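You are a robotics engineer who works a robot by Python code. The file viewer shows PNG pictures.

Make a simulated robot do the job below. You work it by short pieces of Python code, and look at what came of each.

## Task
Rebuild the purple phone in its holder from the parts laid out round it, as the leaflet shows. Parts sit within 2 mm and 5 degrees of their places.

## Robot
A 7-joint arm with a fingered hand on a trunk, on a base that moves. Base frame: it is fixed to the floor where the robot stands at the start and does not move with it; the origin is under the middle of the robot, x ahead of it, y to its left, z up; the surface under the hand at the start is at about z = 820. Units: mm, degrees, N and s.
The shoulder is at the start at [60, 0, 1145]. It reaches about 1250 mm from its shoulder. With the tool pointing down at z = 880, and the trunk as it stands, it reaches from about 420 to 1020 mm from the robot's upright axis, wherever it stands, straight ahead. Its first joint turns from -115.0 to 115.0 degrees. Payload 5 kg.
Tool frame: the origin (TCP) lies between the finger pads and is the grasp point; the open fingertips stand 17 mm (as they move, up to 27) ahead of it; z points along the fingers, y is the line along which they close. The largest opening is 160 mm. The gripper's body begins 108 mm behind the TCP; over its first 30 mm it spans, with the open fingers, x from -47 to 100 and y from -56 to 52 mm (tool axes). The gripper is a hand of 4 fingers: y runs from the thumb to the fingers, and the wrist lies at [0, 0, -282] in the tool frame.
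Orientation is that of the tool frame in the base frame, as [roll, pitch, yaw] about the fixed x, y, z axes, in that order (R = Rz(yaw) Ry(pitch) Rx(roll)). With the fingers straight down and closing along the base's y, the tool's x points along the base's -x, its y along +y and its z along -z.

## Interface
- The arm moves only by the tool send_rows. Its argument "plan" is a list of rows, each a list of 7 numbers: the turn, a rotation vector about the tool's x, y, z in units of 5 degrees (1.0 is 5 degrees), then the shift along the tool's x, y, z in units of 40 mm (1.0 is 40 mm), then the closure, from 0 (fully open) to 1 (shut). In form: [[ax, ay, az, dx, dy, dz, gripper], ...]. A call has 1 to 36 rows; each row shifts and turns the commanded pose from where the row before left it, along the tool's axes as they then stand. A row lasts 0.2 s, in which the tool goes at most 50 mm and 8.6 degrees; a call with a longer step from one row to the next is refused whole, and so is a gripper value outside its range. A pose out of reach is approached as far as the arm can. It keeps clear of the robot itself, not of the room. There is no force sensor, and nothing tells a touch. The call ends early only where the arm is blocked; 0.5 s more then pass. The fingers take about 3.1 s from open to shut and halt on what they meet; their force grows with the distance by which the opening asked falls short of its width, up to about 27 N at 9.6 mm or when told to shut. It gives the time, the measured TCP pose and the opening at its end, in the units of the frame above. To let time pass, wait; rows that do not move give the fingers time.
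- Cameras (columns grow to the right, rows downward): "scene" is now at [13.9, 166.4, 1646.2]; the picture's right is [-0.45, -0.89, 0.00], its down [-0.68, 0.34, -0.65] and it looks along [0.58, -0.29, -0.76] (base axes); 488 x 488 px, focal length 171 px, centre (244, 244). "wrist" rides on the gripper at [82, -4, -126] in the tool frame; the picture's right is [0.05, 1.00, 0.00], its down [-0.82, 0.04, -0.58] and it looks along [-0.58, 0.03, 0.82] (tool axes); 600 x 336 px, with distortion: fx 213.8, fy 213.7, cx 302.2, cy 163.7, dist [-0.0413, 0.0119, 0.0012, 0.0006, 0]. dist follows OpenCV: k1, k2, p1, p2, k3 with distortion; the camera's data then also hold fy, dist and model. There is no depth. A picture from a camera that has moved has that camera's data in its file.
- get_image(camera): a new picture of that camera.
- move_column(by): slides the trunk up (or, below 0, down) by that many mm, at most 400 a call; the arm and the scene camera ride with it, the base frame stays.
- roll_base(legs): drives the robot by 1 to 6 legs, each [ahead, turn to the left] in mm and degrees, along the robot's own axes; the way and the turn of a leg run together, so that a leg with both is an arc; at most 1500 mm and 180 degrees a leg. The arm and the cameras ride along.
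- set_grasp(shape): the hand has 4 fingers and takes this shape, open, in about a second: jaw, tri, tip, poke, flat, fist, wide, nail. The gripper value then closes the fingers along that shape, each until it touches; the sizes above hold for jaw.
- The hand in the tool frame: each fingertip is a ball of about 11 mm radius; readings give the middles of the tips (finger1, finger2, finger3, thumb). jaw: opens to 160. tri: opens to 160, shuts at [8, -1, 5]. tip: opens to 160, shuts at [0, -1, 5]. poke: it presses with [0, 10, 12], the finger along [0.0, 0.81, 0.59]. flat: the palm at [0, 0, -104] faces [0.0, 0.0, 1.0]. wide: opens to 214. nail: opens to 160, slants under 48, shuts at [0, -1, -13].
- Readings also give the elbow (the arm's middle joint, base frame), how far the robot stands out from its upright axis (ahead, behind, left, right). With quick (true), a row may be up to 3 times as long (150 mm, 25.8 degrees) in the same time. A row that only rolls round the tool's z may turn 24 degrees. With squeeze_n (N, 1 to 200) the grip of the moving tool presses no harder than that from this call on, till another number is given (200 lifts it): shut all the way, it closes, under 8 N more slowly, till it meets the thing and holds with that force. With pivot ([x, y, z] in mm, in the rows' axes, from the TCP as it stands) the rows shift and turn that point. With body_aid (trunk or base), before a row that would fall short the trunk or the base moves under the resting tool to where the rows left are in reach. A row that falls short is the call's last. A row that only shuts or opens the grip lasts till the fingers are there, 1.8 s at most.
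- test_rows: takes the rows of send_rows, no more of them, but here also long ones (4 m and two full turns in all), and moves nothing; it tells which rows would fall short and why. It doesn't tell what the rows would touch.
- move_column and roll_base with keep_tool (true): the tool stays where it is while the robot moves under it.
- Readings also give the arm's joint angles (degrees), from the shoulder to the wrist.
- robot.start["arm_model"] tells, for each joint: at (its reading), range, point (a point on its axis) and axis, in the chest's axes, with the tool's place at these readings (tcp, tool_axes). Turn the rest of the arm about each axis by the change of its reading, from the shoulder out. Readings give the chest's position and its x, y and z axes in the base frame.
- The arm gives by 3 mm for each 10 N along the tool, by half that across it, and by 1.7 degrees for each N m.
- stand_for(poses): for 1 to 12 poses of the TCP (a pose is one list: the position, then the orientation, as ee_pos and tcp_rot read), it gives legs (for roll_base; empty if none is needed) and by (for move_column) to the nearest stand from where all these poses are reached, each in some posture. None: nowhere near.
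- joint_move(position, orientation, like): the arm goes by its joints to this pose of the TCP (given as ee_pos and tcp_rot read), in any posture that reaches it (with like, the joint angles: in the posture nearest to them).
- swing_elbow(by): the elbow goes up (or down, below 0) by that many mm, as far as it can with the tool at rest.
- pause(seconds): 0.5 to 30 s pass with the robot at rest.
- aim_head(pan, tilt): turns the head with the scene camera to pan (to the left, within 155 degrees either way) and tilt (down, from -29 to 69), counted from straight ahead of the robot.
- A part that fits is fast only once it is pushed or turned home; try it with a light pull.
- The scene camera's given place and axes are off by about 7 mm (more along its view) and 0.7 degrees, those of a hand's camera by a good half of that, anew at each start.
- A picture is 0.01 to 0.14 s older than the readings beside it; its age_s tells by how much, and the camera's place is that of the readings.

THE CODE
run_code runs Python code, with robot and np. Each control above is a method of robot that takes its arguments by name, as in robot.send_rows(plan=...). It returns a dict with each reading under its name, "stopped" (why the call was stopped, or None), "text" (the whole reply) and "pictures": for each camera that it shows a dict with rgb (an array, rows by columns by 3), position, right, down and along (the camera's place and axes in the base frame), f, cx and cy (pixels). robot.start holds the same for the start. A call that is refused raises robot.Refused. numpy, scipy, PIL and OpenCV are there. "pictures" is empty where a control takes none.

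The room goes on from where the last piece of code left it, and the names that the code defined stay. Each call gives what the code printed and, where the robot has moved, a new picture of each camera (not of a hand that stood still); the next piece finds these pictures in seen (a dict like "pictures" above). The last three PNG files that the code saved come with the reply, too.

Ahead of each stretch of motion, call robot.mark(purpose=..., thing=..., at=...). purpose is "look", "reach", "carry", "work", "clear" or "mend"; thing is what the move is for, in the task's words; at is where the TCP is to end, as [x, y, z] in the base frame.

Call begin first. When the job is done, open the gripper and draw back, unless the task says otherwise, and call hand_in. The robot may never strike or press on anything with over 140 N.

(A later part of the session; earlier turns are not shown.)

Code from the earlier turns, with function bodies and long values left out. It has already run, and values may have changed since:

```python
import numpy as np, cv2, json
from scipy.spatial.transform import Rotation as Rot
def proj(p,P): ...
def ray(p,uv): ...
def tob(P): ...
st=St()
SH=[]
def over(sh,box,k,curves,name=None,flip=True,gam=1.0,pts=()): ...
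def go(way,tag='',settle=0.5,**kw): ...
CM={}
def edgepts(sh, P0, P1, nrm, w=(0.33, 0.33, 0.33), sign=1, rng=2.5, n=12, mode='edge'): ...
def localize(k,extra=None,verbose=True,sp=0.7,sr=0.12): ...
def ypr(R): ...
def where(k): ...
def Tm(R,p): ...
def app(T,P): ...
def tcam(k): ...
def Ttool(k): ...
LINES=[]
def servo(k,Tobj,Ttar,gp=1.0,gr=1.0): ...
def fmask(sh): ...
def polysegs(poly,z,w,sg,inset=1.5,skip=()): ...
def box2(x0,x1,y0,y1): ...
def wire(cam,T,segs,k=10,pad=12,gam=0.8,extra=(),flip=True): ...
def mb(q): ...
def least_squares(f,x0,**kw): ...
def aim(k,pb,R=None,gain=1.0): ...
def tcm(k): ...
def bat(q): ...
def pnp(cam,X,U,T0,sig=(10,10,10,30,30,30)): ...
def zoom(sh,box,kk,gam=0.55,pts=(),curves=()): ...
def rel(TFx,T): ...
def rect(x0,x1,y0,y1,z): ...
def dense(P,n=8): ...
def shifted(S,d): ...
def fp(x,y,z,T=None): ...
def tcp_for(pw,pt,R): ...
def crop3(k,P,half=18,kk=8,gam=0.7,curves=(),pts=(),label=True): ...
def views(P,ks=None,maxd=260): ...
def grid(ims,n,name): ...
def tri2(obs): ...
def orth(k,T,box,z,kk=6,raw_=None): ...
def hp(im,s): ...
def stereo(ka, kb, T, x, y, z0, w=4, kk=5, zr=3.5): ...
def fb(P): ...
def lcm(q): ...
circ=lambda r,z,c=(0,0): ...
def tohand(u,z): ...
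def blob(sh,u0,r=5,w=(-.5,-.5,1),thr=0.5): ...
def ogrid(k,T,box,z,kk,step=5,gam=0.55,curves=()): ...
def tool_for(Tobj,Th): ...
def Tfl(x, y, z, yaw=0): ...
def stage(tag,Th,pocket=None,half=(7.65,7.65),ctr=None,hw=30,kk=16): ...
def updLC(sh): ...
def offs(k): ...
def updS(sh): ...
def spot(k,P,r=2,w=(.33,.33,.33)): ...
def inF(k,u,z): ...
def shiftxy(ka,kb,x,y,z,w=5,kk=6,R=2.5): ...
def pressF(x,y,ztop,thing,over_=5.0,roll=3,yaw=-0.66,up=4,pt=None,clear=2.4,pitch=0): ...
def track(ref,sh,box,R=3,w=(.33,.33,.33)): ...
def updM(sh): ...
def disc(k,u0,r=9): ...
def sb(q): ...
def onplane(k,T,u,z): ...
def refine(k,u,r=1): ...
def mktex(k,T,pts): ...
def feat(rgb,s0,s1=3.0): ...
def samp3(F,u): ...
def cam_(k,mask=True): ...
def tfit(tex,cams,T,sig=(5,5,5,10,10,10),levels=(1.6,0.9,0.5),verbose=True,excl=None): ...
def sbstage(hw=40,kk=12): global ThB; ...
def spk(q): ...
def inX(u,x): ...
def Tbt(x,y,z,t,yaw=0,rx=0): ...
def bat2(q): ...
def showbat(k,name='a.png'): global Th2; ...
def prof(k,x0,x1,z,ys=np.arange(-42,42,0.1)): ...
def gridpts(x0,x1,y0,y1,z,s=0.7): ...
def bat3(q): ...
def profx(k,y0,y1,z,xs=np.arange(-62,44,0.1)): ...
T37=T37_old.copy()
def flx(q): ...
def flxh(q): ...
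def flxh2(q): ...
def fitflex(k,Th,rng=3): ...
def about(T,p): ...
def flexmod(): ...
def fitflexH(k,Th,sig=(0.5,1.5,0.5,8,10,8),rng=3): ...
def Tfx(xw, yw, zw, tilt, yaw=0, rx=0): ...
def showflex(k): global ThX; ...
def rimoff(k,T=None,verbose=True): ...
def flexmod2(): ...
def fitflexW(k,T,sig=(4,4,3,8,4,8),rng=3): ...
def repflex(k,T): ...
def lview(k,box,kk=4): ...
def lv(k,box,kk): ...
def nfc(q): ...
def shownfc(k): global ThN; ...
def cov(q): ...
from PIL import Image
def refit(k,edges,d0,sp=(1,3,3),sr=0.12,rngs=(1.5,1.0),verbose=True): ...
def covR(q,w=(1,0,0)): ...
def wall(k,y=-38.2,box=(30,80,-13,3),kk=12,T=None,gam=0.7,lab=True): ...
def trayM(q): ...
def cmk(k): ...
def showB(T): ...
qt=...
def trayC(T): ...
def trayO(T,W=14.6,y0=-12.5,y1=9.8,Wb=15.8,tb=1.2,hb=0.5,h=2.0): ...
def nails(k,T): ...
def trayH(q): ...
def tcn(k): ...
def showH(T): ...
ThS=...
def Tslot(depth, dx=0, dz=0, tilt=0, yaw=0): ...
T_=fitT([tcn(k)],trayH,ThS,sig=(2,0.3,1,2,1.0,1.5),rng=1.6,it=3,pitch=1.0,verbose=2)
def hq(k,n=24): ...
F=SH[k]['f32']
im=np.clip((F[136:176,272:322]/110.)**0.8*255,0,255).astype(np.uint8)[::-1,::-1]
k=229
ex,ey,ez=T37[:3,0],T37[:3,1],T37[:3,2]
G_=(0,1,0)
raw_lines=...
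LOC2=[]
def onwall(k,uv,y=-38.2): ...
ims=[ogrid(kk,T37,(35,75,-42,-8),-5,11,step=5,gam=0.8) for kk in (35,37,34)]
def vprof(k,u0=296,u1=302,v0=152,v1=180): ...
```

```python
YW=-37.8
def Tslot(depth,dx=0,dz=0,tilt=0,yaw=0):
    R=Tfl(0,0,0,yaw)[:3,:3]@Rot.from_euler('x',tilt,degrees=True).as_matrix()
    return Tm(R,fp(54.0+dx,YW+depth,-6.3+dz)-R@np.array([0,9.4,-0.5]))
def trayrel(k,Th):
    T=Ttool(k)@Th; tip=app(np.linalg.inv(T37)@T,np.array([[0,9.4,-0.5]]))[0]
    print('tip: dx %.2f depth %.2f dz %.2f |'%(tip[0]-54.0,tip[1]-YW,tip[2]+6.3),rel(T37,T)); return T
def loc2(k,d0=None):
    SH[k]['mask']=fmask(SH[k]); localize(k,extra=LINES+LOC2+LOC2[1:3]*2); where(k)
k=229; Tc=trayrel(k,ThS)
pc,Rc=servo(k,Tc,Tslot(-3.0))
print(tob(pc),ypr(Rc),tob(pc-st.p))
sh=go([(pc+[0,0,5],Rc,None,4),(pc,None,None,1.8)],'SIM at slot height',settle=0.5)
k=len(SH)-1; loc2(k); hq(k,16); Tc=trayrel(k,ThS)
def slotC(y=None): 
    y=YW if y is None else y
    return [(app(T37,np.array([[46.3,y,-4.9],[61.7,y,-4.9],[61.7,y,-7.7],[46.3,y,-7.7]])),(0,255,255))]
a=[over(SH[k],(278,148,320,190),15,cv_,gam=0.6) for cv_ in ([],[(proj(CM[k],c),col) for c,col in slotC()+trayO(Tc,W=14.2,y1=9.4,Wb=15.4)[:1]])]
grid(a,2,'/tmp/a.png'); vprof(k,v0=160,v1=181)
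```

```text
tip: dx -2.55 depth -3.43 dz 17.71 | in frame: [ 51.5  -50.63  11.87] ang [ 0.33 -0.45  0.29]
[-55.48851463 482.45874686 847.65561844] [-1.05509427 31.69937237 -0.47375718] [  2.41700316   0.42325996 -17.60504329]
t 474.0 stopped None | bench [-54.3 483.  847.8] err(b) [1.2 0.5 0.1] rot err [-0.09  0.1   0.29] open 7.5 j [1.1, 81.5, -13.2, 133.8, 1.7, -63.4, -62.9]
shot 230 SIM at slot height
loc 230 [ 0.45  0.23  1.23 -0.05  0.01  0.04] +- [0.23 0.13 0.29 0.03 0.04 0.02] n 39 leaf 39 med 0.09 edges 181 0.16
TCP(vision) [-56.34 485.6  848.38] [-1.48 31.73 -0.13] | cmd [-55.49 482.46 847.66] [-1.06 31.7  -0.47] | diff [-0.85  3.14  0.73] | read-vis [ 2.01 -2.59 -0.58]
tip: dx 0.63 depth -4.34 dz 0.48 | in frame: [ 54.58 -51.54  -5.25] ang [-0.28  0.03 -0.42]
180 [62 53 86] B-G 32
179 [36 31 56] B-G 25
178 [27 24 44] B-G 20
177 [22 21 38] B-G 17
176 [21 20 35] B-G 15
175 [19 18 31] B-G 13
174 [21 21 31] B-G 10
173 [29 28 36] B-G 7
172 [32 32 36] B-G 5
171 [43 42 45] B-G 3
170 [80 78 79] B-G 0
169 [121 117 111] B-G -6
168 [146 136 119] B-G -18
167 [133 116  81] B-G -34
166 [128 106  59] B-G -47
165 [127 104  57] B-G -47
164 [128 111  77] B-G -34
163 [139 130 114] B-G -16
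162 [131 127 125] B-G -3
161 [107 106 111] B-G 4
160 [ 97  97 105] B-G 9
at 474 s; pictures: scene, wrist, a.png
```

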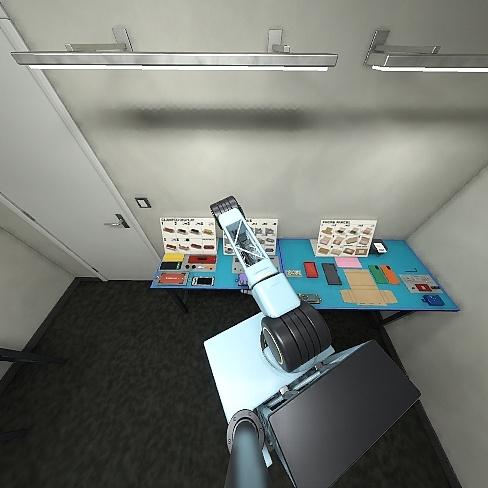

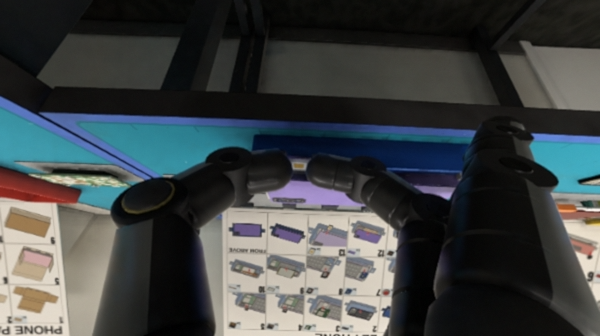

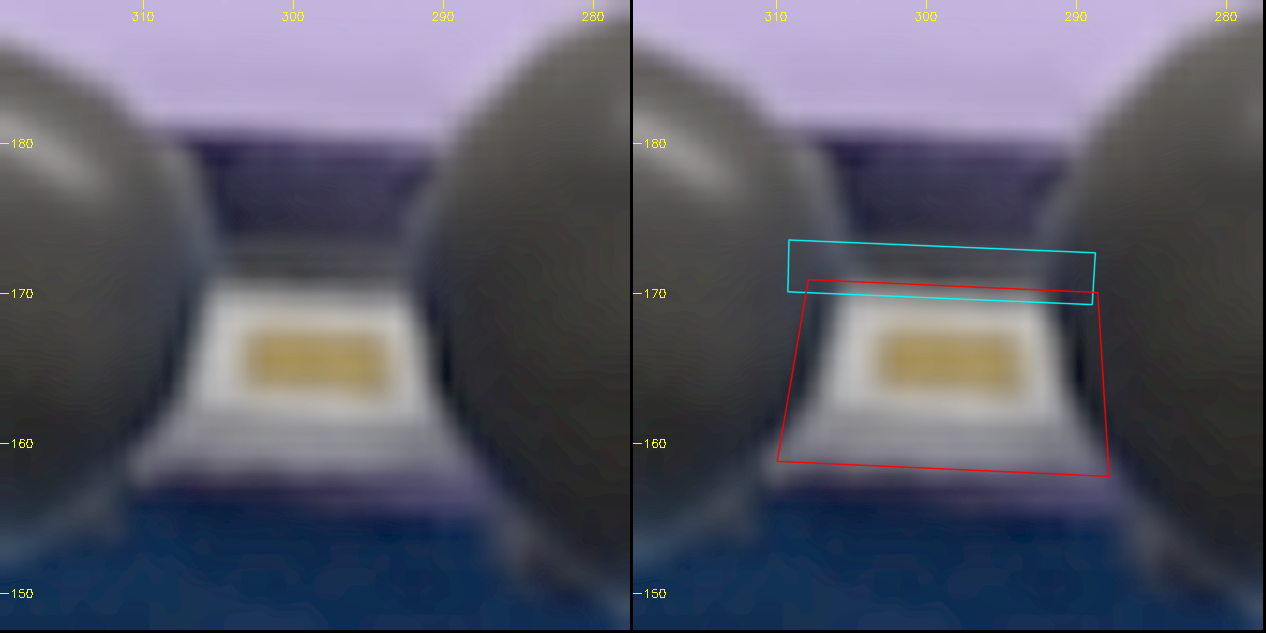

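```python
def step(dx,dy,dz,tag,stp=1.2):
    sh=go([(st.p+ex*dx+ey*dy+ez*dz,None,None,stp)],tag,settle=0.5)
    k=len(SH)-1; loc2(k); hq(k,12); Tc=trayrel(k,ThS)
    F=SH[k]['f32']; P=F[158:174,296:302].mean(1); y_=np.clip((P[:,0]+P[:,1])/2-P[:,2]-12,0,None); vc=(y_*np.arange(158,174)).sum()/y_.sum()
    Q=F[164:168,289:308].mean(0); x_=np.clip((Q[:,0]+Q[:,1])/2-Q[:,2]-15,0,None); uc=(x_*np.arange(289,308)).sum()/x_.sum()
    print('chip centre px',round(uc,2),round(vc,2))
    a=[over(SH[k],(278,148,320,190),15,cv_,gam=0.6) for cv_ in ([],[(proj(CM[k],c),col) for c,col in slotC()+trayO(Tc,W=14.2,y1=9.4,Wb=15.4)[:1]])]
    grid(a,2,'/tmp/a.png'); return k
for kk in (229,230):
    F=SH[kk]['f32']; P=F[158:174,296:302].mean(1); y_=np.clip((P[:,0]+P[:,1])/2-P[:,2]-12,0,None); Q=F[164:168,289:308].mean(0); x_=np.clip((Q[:,0]+Q[:,1])/2-Q[:,2]-15,0,None)
    print(kk,((x_*np.arange(289,308)).sum()/x_.sum()).round(2),((y_*np.arange(158,174)).sum()/y_.sum()).round(2))
robot.mark(purpose='work',thing='SIM tray',at=[float(v) for v in st.p+ey*13])
k=step(-0.4,3.0,-0.4,'SIM near slot'); vprof(k,v0=166,v1=181)
```

```text
229 298.35 165.38
230 298.38 165.51
t 475.3 stopped None | bench [-54.2 486.2 848.4] err(b) [1.6 0.7 1.1] rot err [-0.09  0.1   0.29] open 7.5 j [1.1, 81.5, -13.2, 133.5, 1.6, -63.1, -62.9]
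shot 231 SIM near slot
loc 231 [ 0.63  0.16  1.23 -0.06 -0.02  0.07] +- [0.2  0.13 0.29 0.03 0.04 0.02] n 35 leaf 35 med 0.09 edges 181 0.15
TCP(vision) [-56.51 488.3  847.34] [-1.48 31.74 -0.09] | cmd [-55.85 485.46 847.26] [-1.06 31.7  -0.47] | diff [-0.65  2.83  0.08] | read-vis [ 2.27 -2.12  1.06]
tip: dx 0.42 depth -1.64 dz -0.56 | in frame: [ 54.38 -48.84  -6.29] ang [-0.26  0.07 -0.41]
chip centre px 298.39 165.53
180 [52 44 73] B-G 29
179 [31 27 49] B-G 22
178 [23 22 40] B-G 17
177 [20 20 35] B-G 15
176 [19 19 32] B-G 13
175 [16 16 27] B-G 11
174 [16 17 26] B-G 9
173 [25 26 32] B-G 7
172 [29 30 35] B-G 5
171 [40 40 43] B-G 3
170 [73 73 73] B-G 0
169 [111 108 101] B-G -7
168 [135 127 108] B-G -18
167 [123 107  73] B-G -34
166 [120  99  53] B-G -46
at 475 s; pictures: scene, wrist, a.png
```

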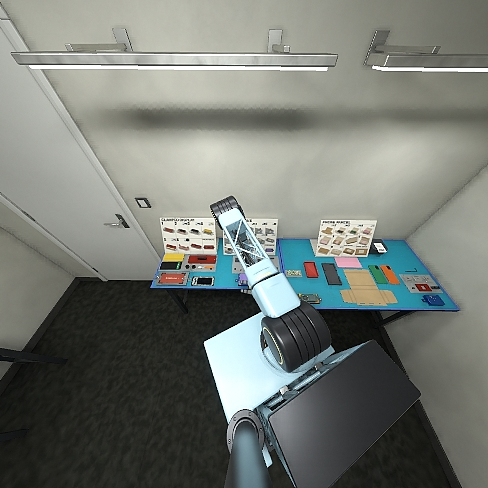

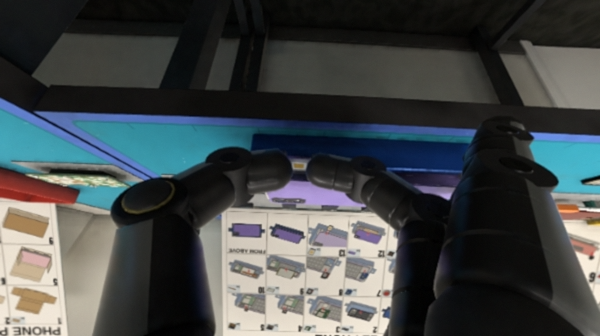

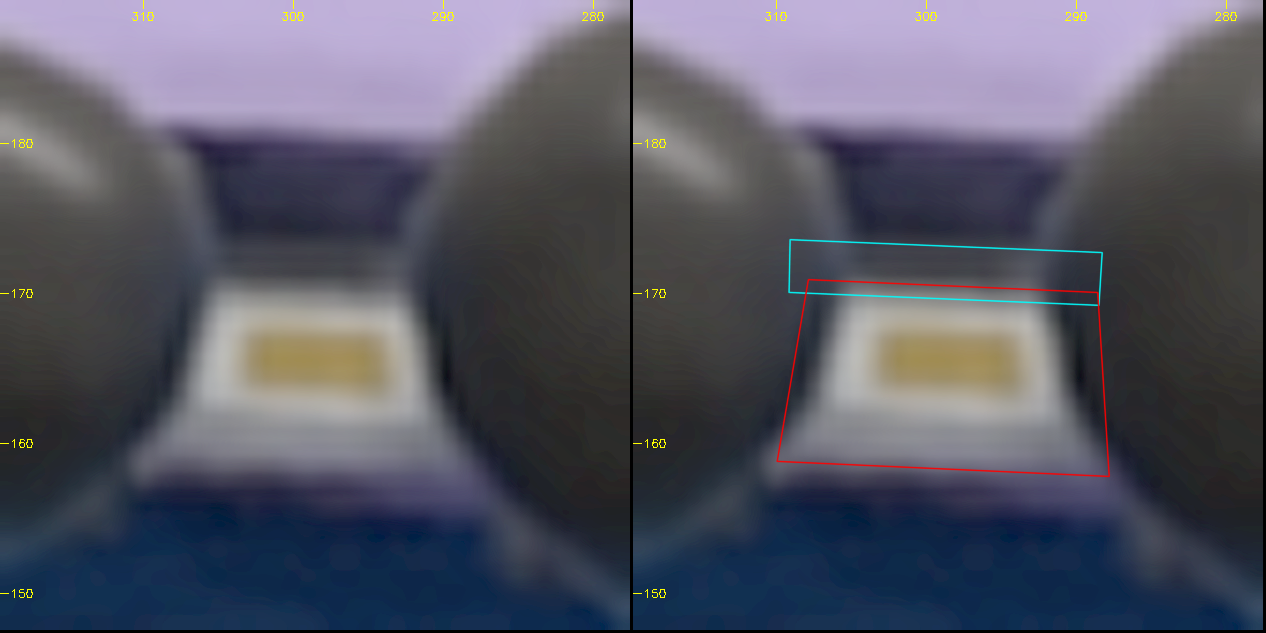

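```python
k=step(-0.3,1.2,0.8,'SIM at mouth'); vprof(k,v0=166,v1=181)
```

```text
t 476.5 stopped None | bench [-54.4 486.2 848.4] err(b) [ 1.8 -0.4  0.3] rot err [-0.09  0.1   0.29] open 7.5 j [1.1, 81.2, -13.3, 133.5, 1.5, -62.8, -62.9]
shot 232 SIM at mouth
loc 232 [ 0.94  0.55  1.28 -0.05 -0.02  0.15] +- [0.2  0.13 0.28 0.03 0.04 0.02] n 35 leaf 35 med 0.09 edges 186 0.16
TCP(vision) [-56.66 489.74 848.75] [-1.48 31.73 -0.15] | cmd [-56.14 486.67 848.06] [-1.06 31.7  -0.47] | diff [-0.52  3.07  0.69] | read-vis [ 2.29 -3.51 -0.35]
tip: dx 0.26 depth -0.20 dz 0.85 | in frame: [ 54.21 -47.4   -4.89] ang [-0.29  0.02 -0.42]
chip centre px 298.39 165.5
180 [143 125 175] B-G 50
179 [124 109 153] B-G 44
178 [ 79  68 102] B-G 34
177 [40 34 57] B-G 23
176 [23 20 37] B-G 16
175 [18 17 30] B-G 13
174 [17 16 28] B-G 12
173 [16 15 25] B-G 10
172 [22 21 29] B-G 7
171 [48 47 51] B-G 3
170 [81 81 79] B-G -1
169 [109 106  98] B-G -8
168 [128 119 100] B-G -20
167 [122 106  70] B-G -36
166 [123 102  54] B-G -48
at 477 s; pictures: scene, wrist, a.png
```

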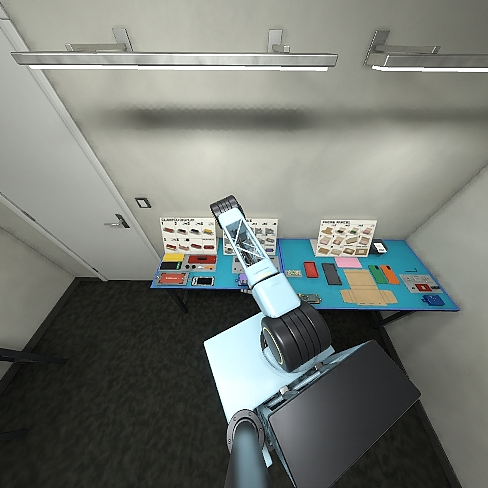

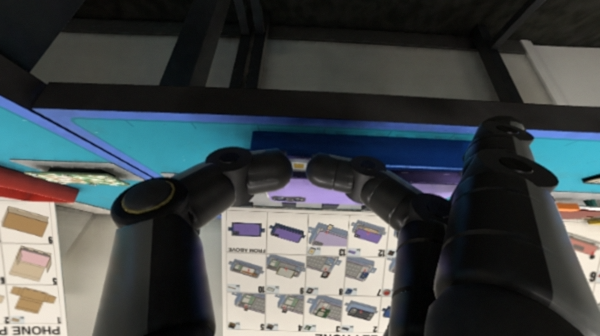

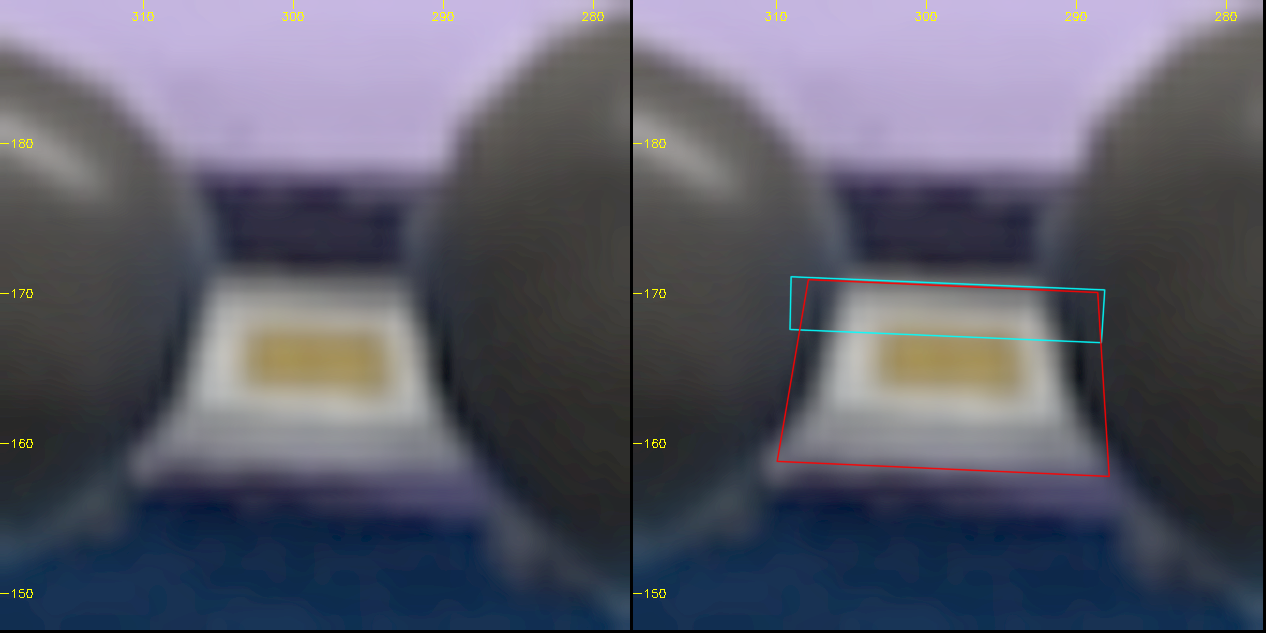

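```python
sh=go([(st.p+ez*-0.35+ey*0.1,None,None,1),(st.p+ez*-0.4+ey*0.2-ex*0.05,None,None,1),(st.p+ez*-0.45+ey*1.6-ex*0.1,None,None,0.8)],'SIM entering',settle=0.5)
def look_():
    k=len(SH)-1; loc2(k); hq(k,12); Tc=trayrel(k,ThS)
    F=SH[k]['f32']; P=F[156:174,296:302].mean(1); y_=np.clip((P[:,0]+P[:,1])/2-P[:,2]-12,0,None); vc=(y_*np.arange(156,174)).sum()/y_.sum()
    Q=F[164:168,289:308].mean(0); x_=np.clip((Q[:,0]+Q[:,1])/2-Q[:,2]-15,0,None); uc=(x_*np.arange(289,308)).sum()/x_.sum()
    print('chip centre px',round(uc,2),round(vc,2))
    a=[over(SH[k],(278,148,320,190),15,cv_,gam=0.6) for cv_ in ([],[(proj(CM[k],c),col) for c,col in slotC()+trayO(Tc,W=14.2,y1=9.4,Wb=15.4)[:1]])]
    grid(a,2,'/tmp/a.png'); return k
k=look_(); vprof(k,v0=154,v1=180)
```

```text
t 477.9 stopped None | bench [-53.9 487.3 849.6] err(b) [ 2.3 -0.9  2. ] rot err [-0.09  0.1   0.29] open 7.5 j [1.1, 81.1, -13.4, 133.4, 1.4, -62.6, -62.9]
shot 233 SIM entering
loc 233 [ 0.93 -0.52  0.75 -0.12 -0.07  0.12] +- [0.2  0.13 0.27 0.03 0.04 0.02] n 37 leaf 37 med 0.09 edges 182 0.15
TCP(vision) [-56.75 491.09 848.82] [-1.46 31.75 -0.1 ] | cmd [-56.22 488.27 847.62] [-1.06 31.7  -0.47] | diff [-0.54  2.82  1.2 ] | read-vis [ 2.84 -3.74  0.78]
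tip: dx 0.13 depth 1.15 dz 0.91 | in frame: [ 54.09 -46.05  -4.82] ang [-0.25  0.06 -0.4 ]
chip centre px 298.38 165.56
179 [138 121 168] B-G 47
178 [100  88 126] B-G 38
177 [50 42 70] B-G 27
176 [23 19 38] B-G 18
175 [18 17 30] B-G 14
174 [17 16 28] B-G 11
173 [17 16 26] B-G 10
172 [17 16 24] B-G 8
171 [39 39 43] B-G 4
170 [82 81 80] B-G -1
169 [118 114 105] B-G -10
168 [131 121  98] B-G -23
167 [121 105  66] B-G -39
166 [122 101  52] B-G -50
165 [124 104  54] B-G -49
164 [129 114  77] B-G -37
163 [142 135 115] B-G -20
162 [132 132 125] B-G -7
161 [108 110 111] B-G 1
160 [ 97  99 105] B-G 6
159 [83 83 94] B-G 11
158 [51 50 66] B-G 16
157 [26 25 43] B-G 18
156 [17 18 36] B-G 18
155 [ 7 12 30] B-G 18
154 [ 3 11 28] B-G 18
at 478 s; pictures: scene, wrist, a.png
```

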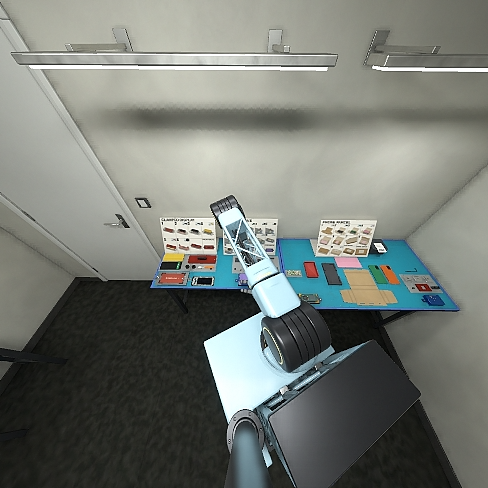

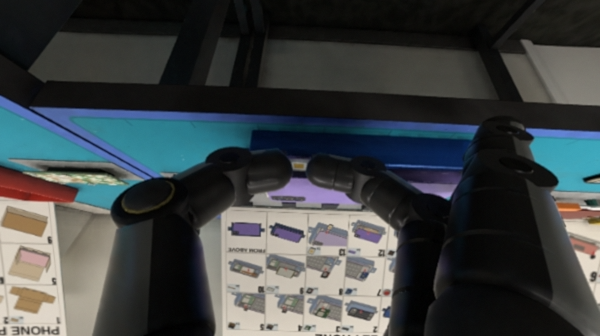

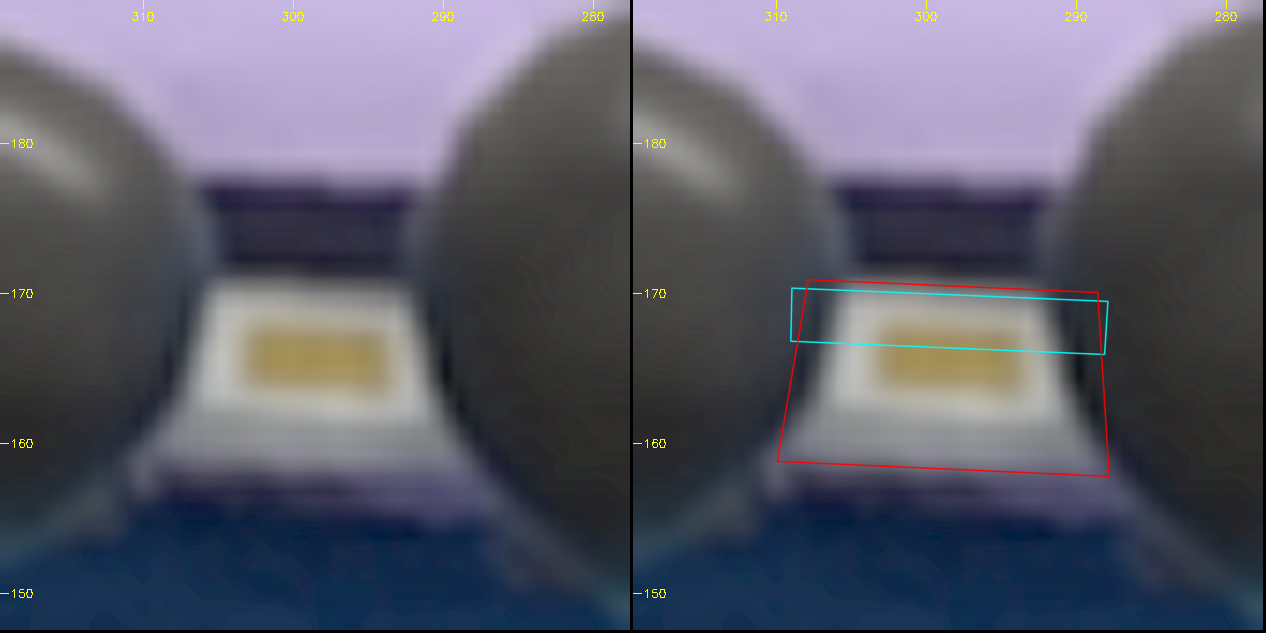

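```python
sh=go([(st.p+ez*-0.55+ey*0.2,None,None,1)],'SIM lower',settle=0.5)
k=look_(); vprof(k,v0=166,v1=181)
```

```text
t 479.0 stopped None | bench [-54.5 488.1 846.4] err(b) [ 1.7 -0.4 -0.7] rot err [-0.09  0.1   0.29] open 7.5 j [1.0, 81.3, -13.3, 133.2, 1.5, -62.6, -62.8]
shot 234 SIM lower
loc 234 [-0.53  0.74  0.13 -0.14 -0.01  0.11] +- [0.19 0.13 0.28 0.03 0.04 0.02] n 38 leaf 38 med 0.08 edges 180 0.19
TCP(vision) [-56.98 490.9  847.36] [-1.48 31.71 -0.13] | cmd [-56.22 488.47 847.07] [-1.06 31.7  -0.47] | diff [-0.76  2.43  0.29] | read-vis [ 2.48 -2.84 -0.96]
tip: dx -0.08 depth 0.96 dz -0.55 | in frame: [ 53.88 -46.24  -6.28] ang [-0.28  0.04 -0.44]
chip centre px 298.12 166.44
180 [101  89 124] B-G 34
179 [55 48 73] B-G 25
178 [27 23 42] B-G 18
177 [19 18 33] B-G 15
176 [17 17 30] B-G 13
175 [17 16 28] B-G 12
174 [18 17 27] B-G 10
173 [36 36 42] B-G 6
172 [69 69 70] B-G 2
171 [96 94 90] B-G -4
170 [114 107  93] B-G -15
169 [112  99  68] B-G -31
168 [115  96  50] B-G -46
167 [121  99  44] B-G -55
166 [122 100  45] B-G -56
at 479 s; pictures: scene, wrist, a.png
```

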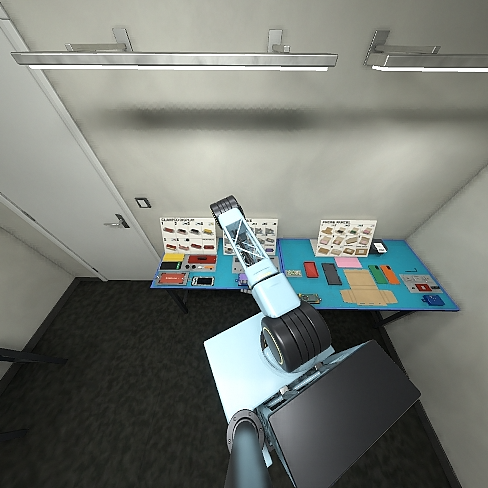

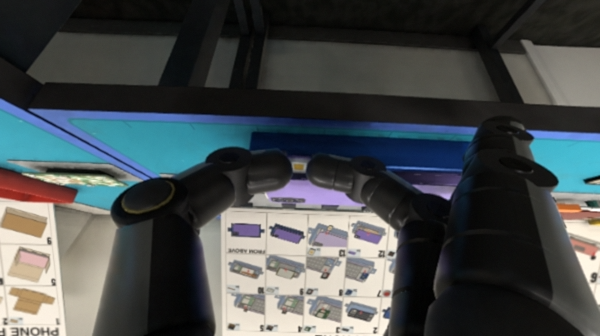

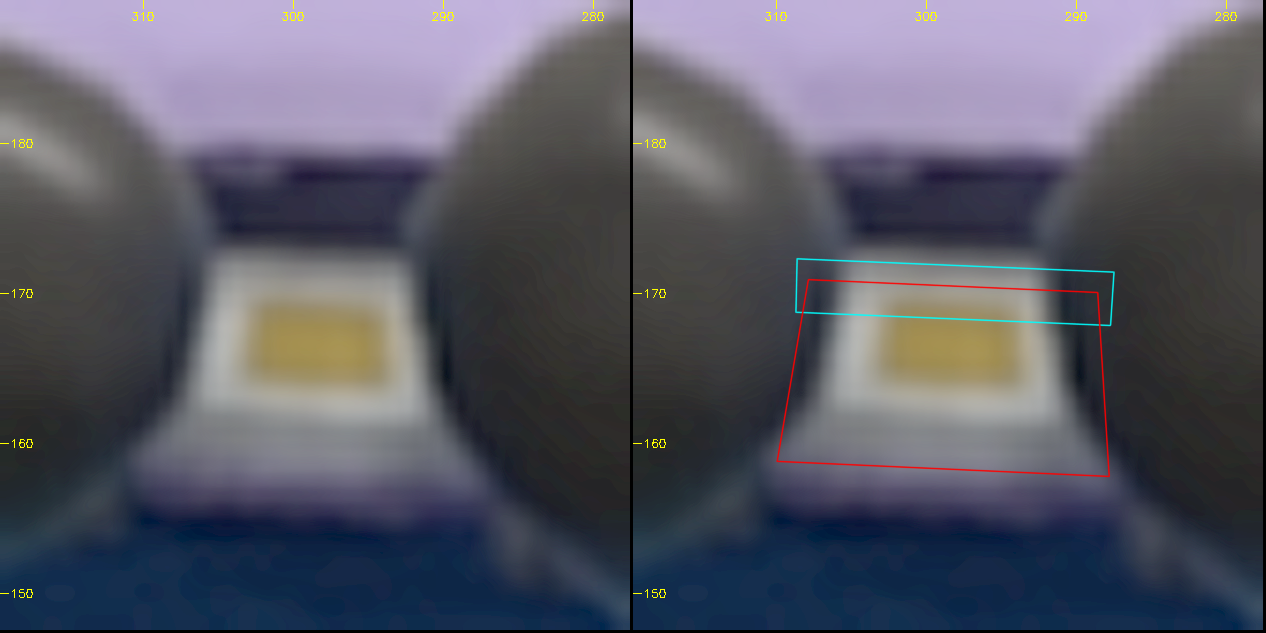

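```python
def edgez(k,P0,P1,nn,sg,w,n_):
    c=CM[k]|{'mask':None,'rgb':SH[k]['f32']}; u=edgepts(c,P0,P1,nn,w=w,sign=sg,rng=2,n=n_)
    v=ray(c,u); t_=((P0-c['position'])@ey)/(v@ey); Q=app(np.linalg.inv(T37),c['position']+v*t_[:,None]); return Q
for kk in (229,230,231,232,233,234):
    o=[]
    for x0,x1 in ((50,58),(38,48),(-70,-45),(-45,-20)):
        Q=edgez(kk,fp(x0,-37.8,1),fp(x1,-37.8,1),ez,1,(1,0,0),max(2,int((x1-x0)/2))); o.append(round(float(np.median(Q[:,2])),2) if len(Q) else None)
    Q=edgez(kk,fp(20,-44.5,-33.4),fp(80,-44.5,-33.4),-ez,1,(0,1,0),20)
    # island
    print(kk,'cover edge z',o,'holder foot',np.median(Q[:,2]).round(2))
ims=[ogrid(kk,T37,(50,90,-45,42),0.8,7,step=5,gam=0.8) for kk in (230,231,232,233,234)]
grid(ims,5,'/tmp/a.png')
ims=[over(SH[kk],(235,135,470,205),5,[],gam=0.55) for kk in (232,233,234)]
grid(ims,1,'/tmp/b.png')
```

```text
229 cover edge z [0.69, 0.49, 0.8, 0.83] holder foot -33.64
230 cover edge z [1.02, 1.58, 1.16, 0.95] holder foot -33.68
231 cover edge z [0.94, 1.42, 1.14, 0.92] holder foot -33.64
232 cover edge z [1.01, 1.15, 1.06, 1.11] holder foot -33.69
233 cover edge z [1.1, 1.62, 1.16, 1.11] holder foot -33.64
234 cover edge z [1.01, 0.81, 1.23, 0.97] holder foot -33.68
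at 479 s; pictures: a.png, b.png
```

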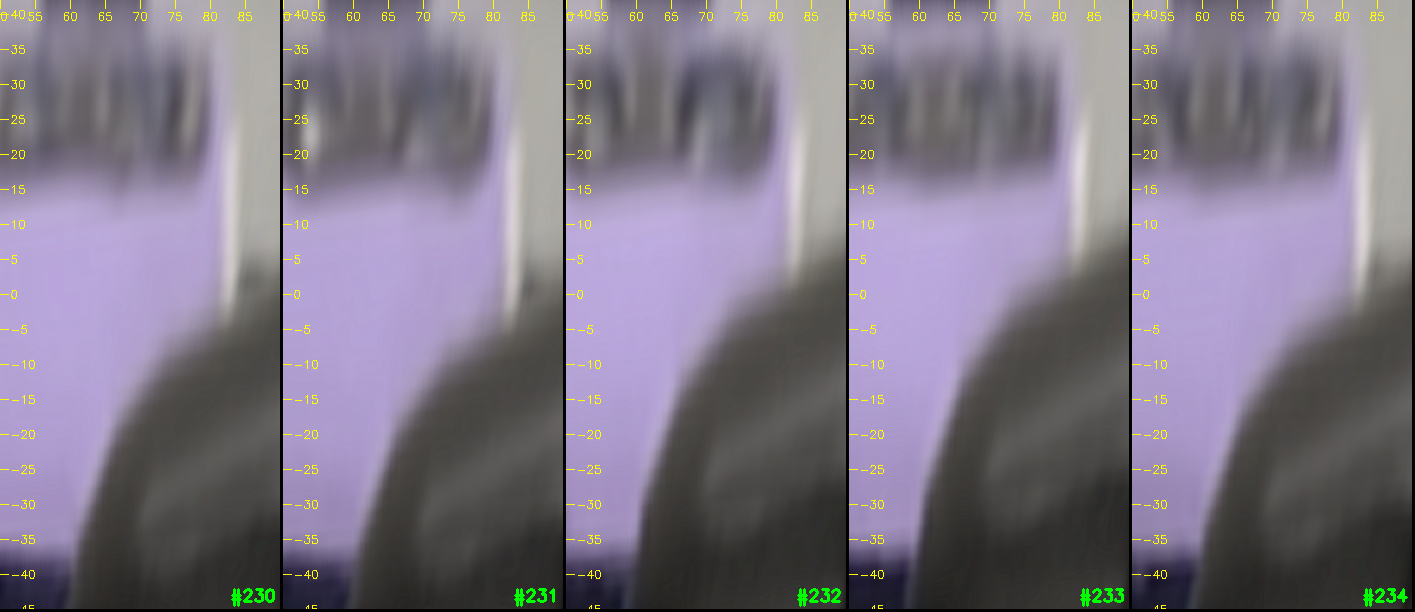

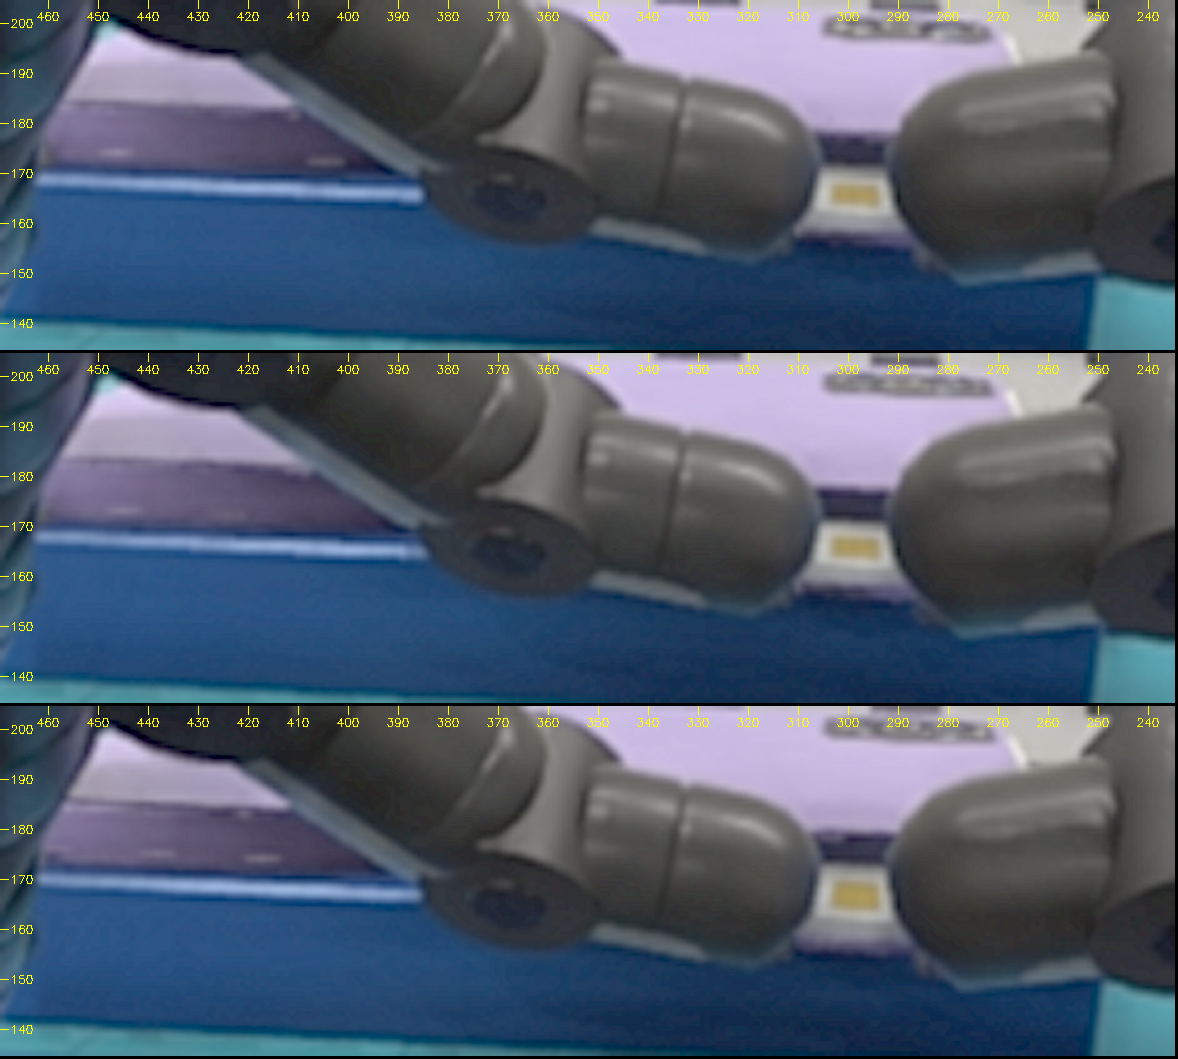

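```python
sh=go([(st.p+ez*0.7+ey*0.4,None,None,1),(st.p+ez*0.7+ey*2.2,None,None,0.9)],'SIM feed 1',settle=0.5)
k=look_(); vprof(k,v0=154,v1=180)
```

```text
t 480.4 stopped None | bench [-54.3 492.  846.3] err(b) [ 1.9  1.3 -1.5] rot err [-0.09  0.1   0.29] open 7.5 j [1.1, 81.1, -13.4, 133.1, 1.4, -62.3, -62.8]
shot 235 SIM feed 1
loc 235 [ 1.2   0.08  1.49 -0.09  0.03  0.04] +- [0.19 0.13 0.26 0.03 0.04 0.02] n 38 leaf 38 med 0.08 edges 183 0.17
TCP(vision) [-56.89 493.58 848.03] [-1.47 31.73 -0.12] | cmd [-56.19 490.67 847.77] [-1.06 31.7  -0.47] | diff [-0.71  2.92  0.26] | read-vis [ 2.58 -1.63 -1.73]
tip: dx -0.03 depth 3.64 dz 0.11 | in frame: [ 53.93 -43.56  -5.62] ang [-0.27  0.04 -0.42]
chip centre px 298.24 165.98
179 [131 116 160] B-G 45
178 [ 98  86 123] B-G 36
177 [52 45 70] B-G 26
176 [25 21 38] B-G 17
175 [19 17 30] B-G 13
174 [18 17 29] B-G 12
173 [18 17 27] B-G 11
172 [16 15 23] B-G 8
171 [39 38 41] B-G 3
170 [85 81 76] B-G -5
169 [111 103  84] B-G -18
168 [107  93  59] B-G -35
167 [110  91  43] B-G -48
166 [118  98  44] B-G -54
165 [118 100  50] B-G -50
164 [124 112  76] B-G -36
163 [137 133 113] B-G -20
162 [125 127 119] B-G -7
161 [102 106 105] B-G -1
160 [ 94  98 102] B-G 4
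159 [86 87 98] B-G 11
158 [66 65 83] B-G 18
157 [42 40 61] B-G 21
156 [25 24 44] B-G 20
155 [10 12 31] B-G 18
154 [ 4  9 27] B-G 17
at 480 s; pictures: scene, wrist, a.png
```

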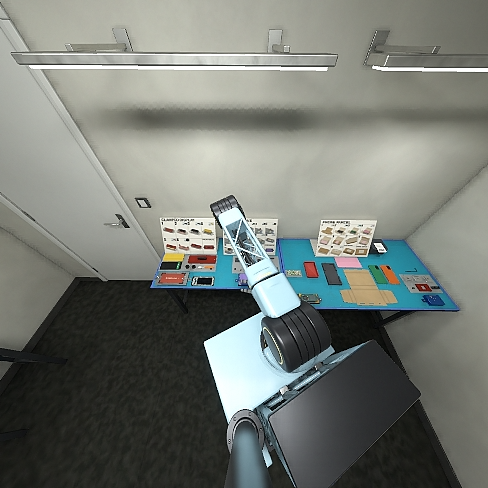

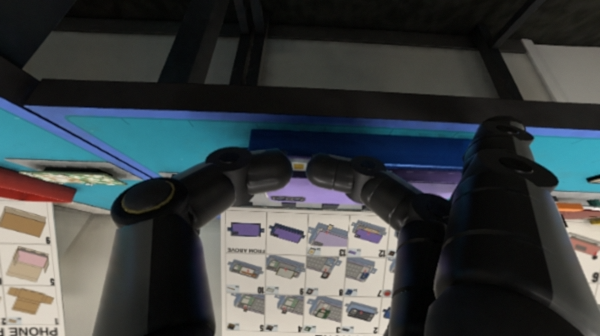

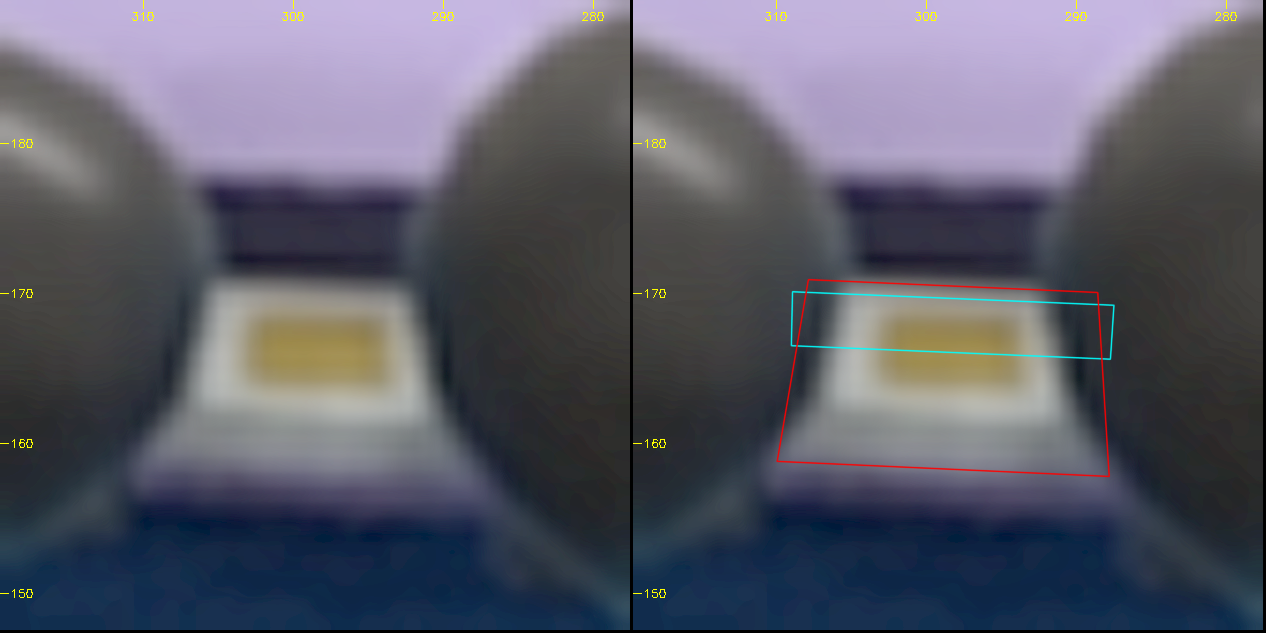

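```python
sh=go([(st.p+ez*0.35+ey*1.0,None,None,1.2),(st.p+ez*0.35+ey*5.2,None,None,1.1)],'SIM feed 2',settle=0.5)
k=look_(); vprof(k,v0=154,v1=178); print(st.last['fingertips'])
tp=np.array(st.last['fingertips'],float); print(app(np.linalg.inv(T37)@Ttool(k),tp).round(1))
```

```text
t 482.1 stopped None | bench [-54.1 494.6 849.4] err(b) [ 2.  -1.2  1.3] rot err [-0.09  0.1   0.29] open 7.4 j [1.1, 80.8, -13.6, 132.8, 1.1, -61.7, -62.8]
shot 236 SIM feed 2
loc 236 [ 0.03 -0.    0.9  -0.08  0.08  0.13] +- [0.19 0.13 0.26 0.03 0.04 0.02] n 34 leaf 34 med 0.07 edges 186 0.15
TCP(vision) [-56.89 497.95 848.82] [-1.48 31.73 -0.08] | cmd [-56.12 495.87 848.13] [-1.06 31.7  -0.47] | diff [-0.77  2.09  0.69] | read-vis [ 2.8  -3.32  0.58]
tip: dx -0.09 depth 8.01 dz 0.90 | in frame: [ 53.87 -39.18  -4.83] ang [-0.25  0.08 -0.42]
chip centre px 298.26 165.13
177 [127 110 157] B-G 47
176 [125 110 154] B-G 44
175 [108  97 134] B-G 37
174 [57 50 77] B-G 27
173 [20 17 36] B-G 19
172 [15 14 28] B-G 14
171 [15 15 27] B-G 12
170 [16 15 26] B-G 11
169 [16 14 21] B-G 7
168 [25 20 18] B-G -2
167 [58 48 29] B-G -18
166 [91 77 44] B-G -34
165 [96 82 44] B-G -38
164 [100  90  60] B-G -30
163 [114 111  94] B-G -17
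162 [111 114 107] B-G -7
161 [94 99 98] B-G -1
160 [88 92 96] B-G 4
159 [77 80 90] B-G 10
158 [52 52 67] B-G 15
157 [31 29 47] B-G 18
156 [25 25 43] B-G 18
155 [12 15 33] B-G 18
154 [ 4 11 29] B-G 18
[[30.6, 116.3, -7.2], [-0.5, 13.1, -12.0], [-29.8, 120.4, -10.7], [0.3, -18.2, -13.5]]
[[-63.  -74.1 -17.4]
 [ 40.5 -51.6   3.3]
 [-66.5 -24.4  17.2]
 [ 71.7 -53.5   4.2]]
at 482 s; pictures: scene, wrist, a.png
```

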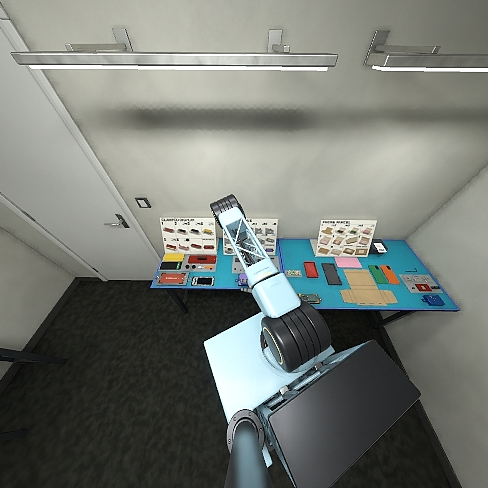

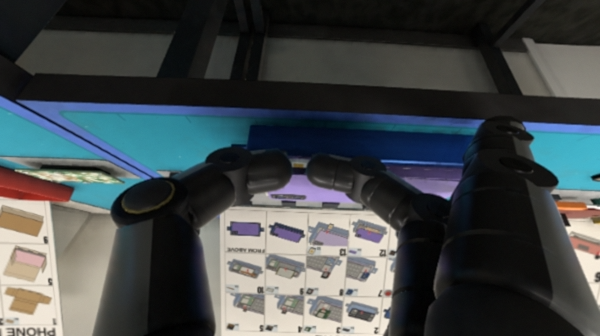

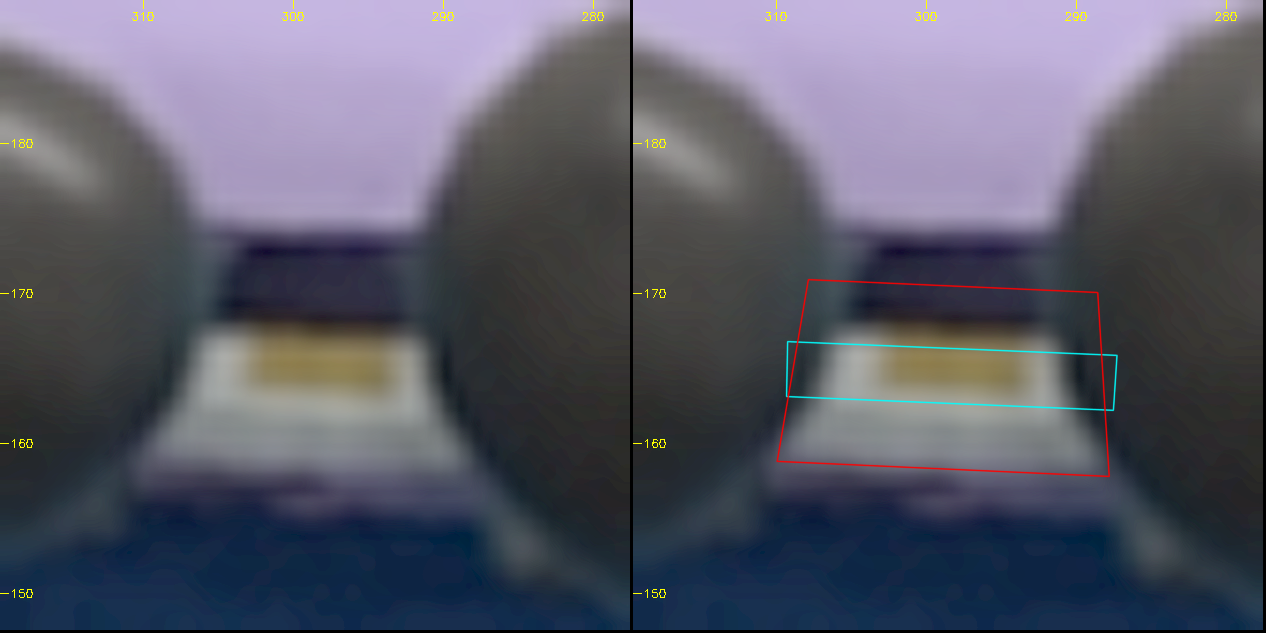

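```python
p1=st.p+ez*17-ey*9
robot.mark(purpose='clear',thing='SIM tray',at=[float(v) for v in p1])
g1=1-(16-0.5)/160
sh=go([(None,None,g1,1),(st.p+ez*0.01,None,None,1),(st.p+ez*6-ey*3.5,None,None,3.5),(p1,None,None,6.5)],'SIM released',settle=0.5)
k=len(SH)-1; loc2(k); hq(k,12)
Tin=Tslot(8.0,0,0.7)
def trayW(q): return trayM(qt)[3:4]+trayM(qt)[7:8]+[(np.array([7.1,-11.5,0]),np.array([7.1,-4,0]),np.array([1.,0,0]),-1,(1,0.5,0)),(np.array([-7.1,-11.5,0]),np.array([-7.1,-4,0]),np.array([-1.,0,0]),-1,(1,0.5,0))]
a=[over(SH[k],(275,128,323,176),13,cv_,gam=0.6) for cv_ in ([],[(proj(CM[k],c),col) for c,col in trayC(Tin)+trayO(Tin,W=14.2,y1=9.4,Wb=15.4)])]
grid(a,2,'/tmp/a.png'); print(st.last['fingertips'])
```

```text
t 485.1 stopped None | bench [-55.6 486.5 865.3] err(b) [ 0.6 -0.3  0.2] rot err [-0.09  0.1   0.29] open 14.4 j [0.7, 79.3, -13.7, 135.4, 1.1, -62.7, -62.7]
shot 237 SIM released
loc 237 [ 0.27 -1.47  1.52 -0.11 -0.06  0.11] +- [0.15 0.14 0.23 0.03 0.03 0.02] n 53 leaf 53 med 0.08 edges 224 0.15
TCP(vision) [-57.39 488.63 865.36] [-1.46 31.84 -0.11] | cmd [-56.2  486.84 865.12] [-1.06 31.7  -0.47] | diff [-1.19  1.79  0.25] | read-vis [ 1.78 -2.13 -0.06]
[[30.2, 124.2, -13.7], [-0.1, 17.6, -12.7], [-29.7, 125.0, -15.1], [0.3, -21.2, -14.3]]
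at 485 s; pictures: scene, wrist, a.png
```

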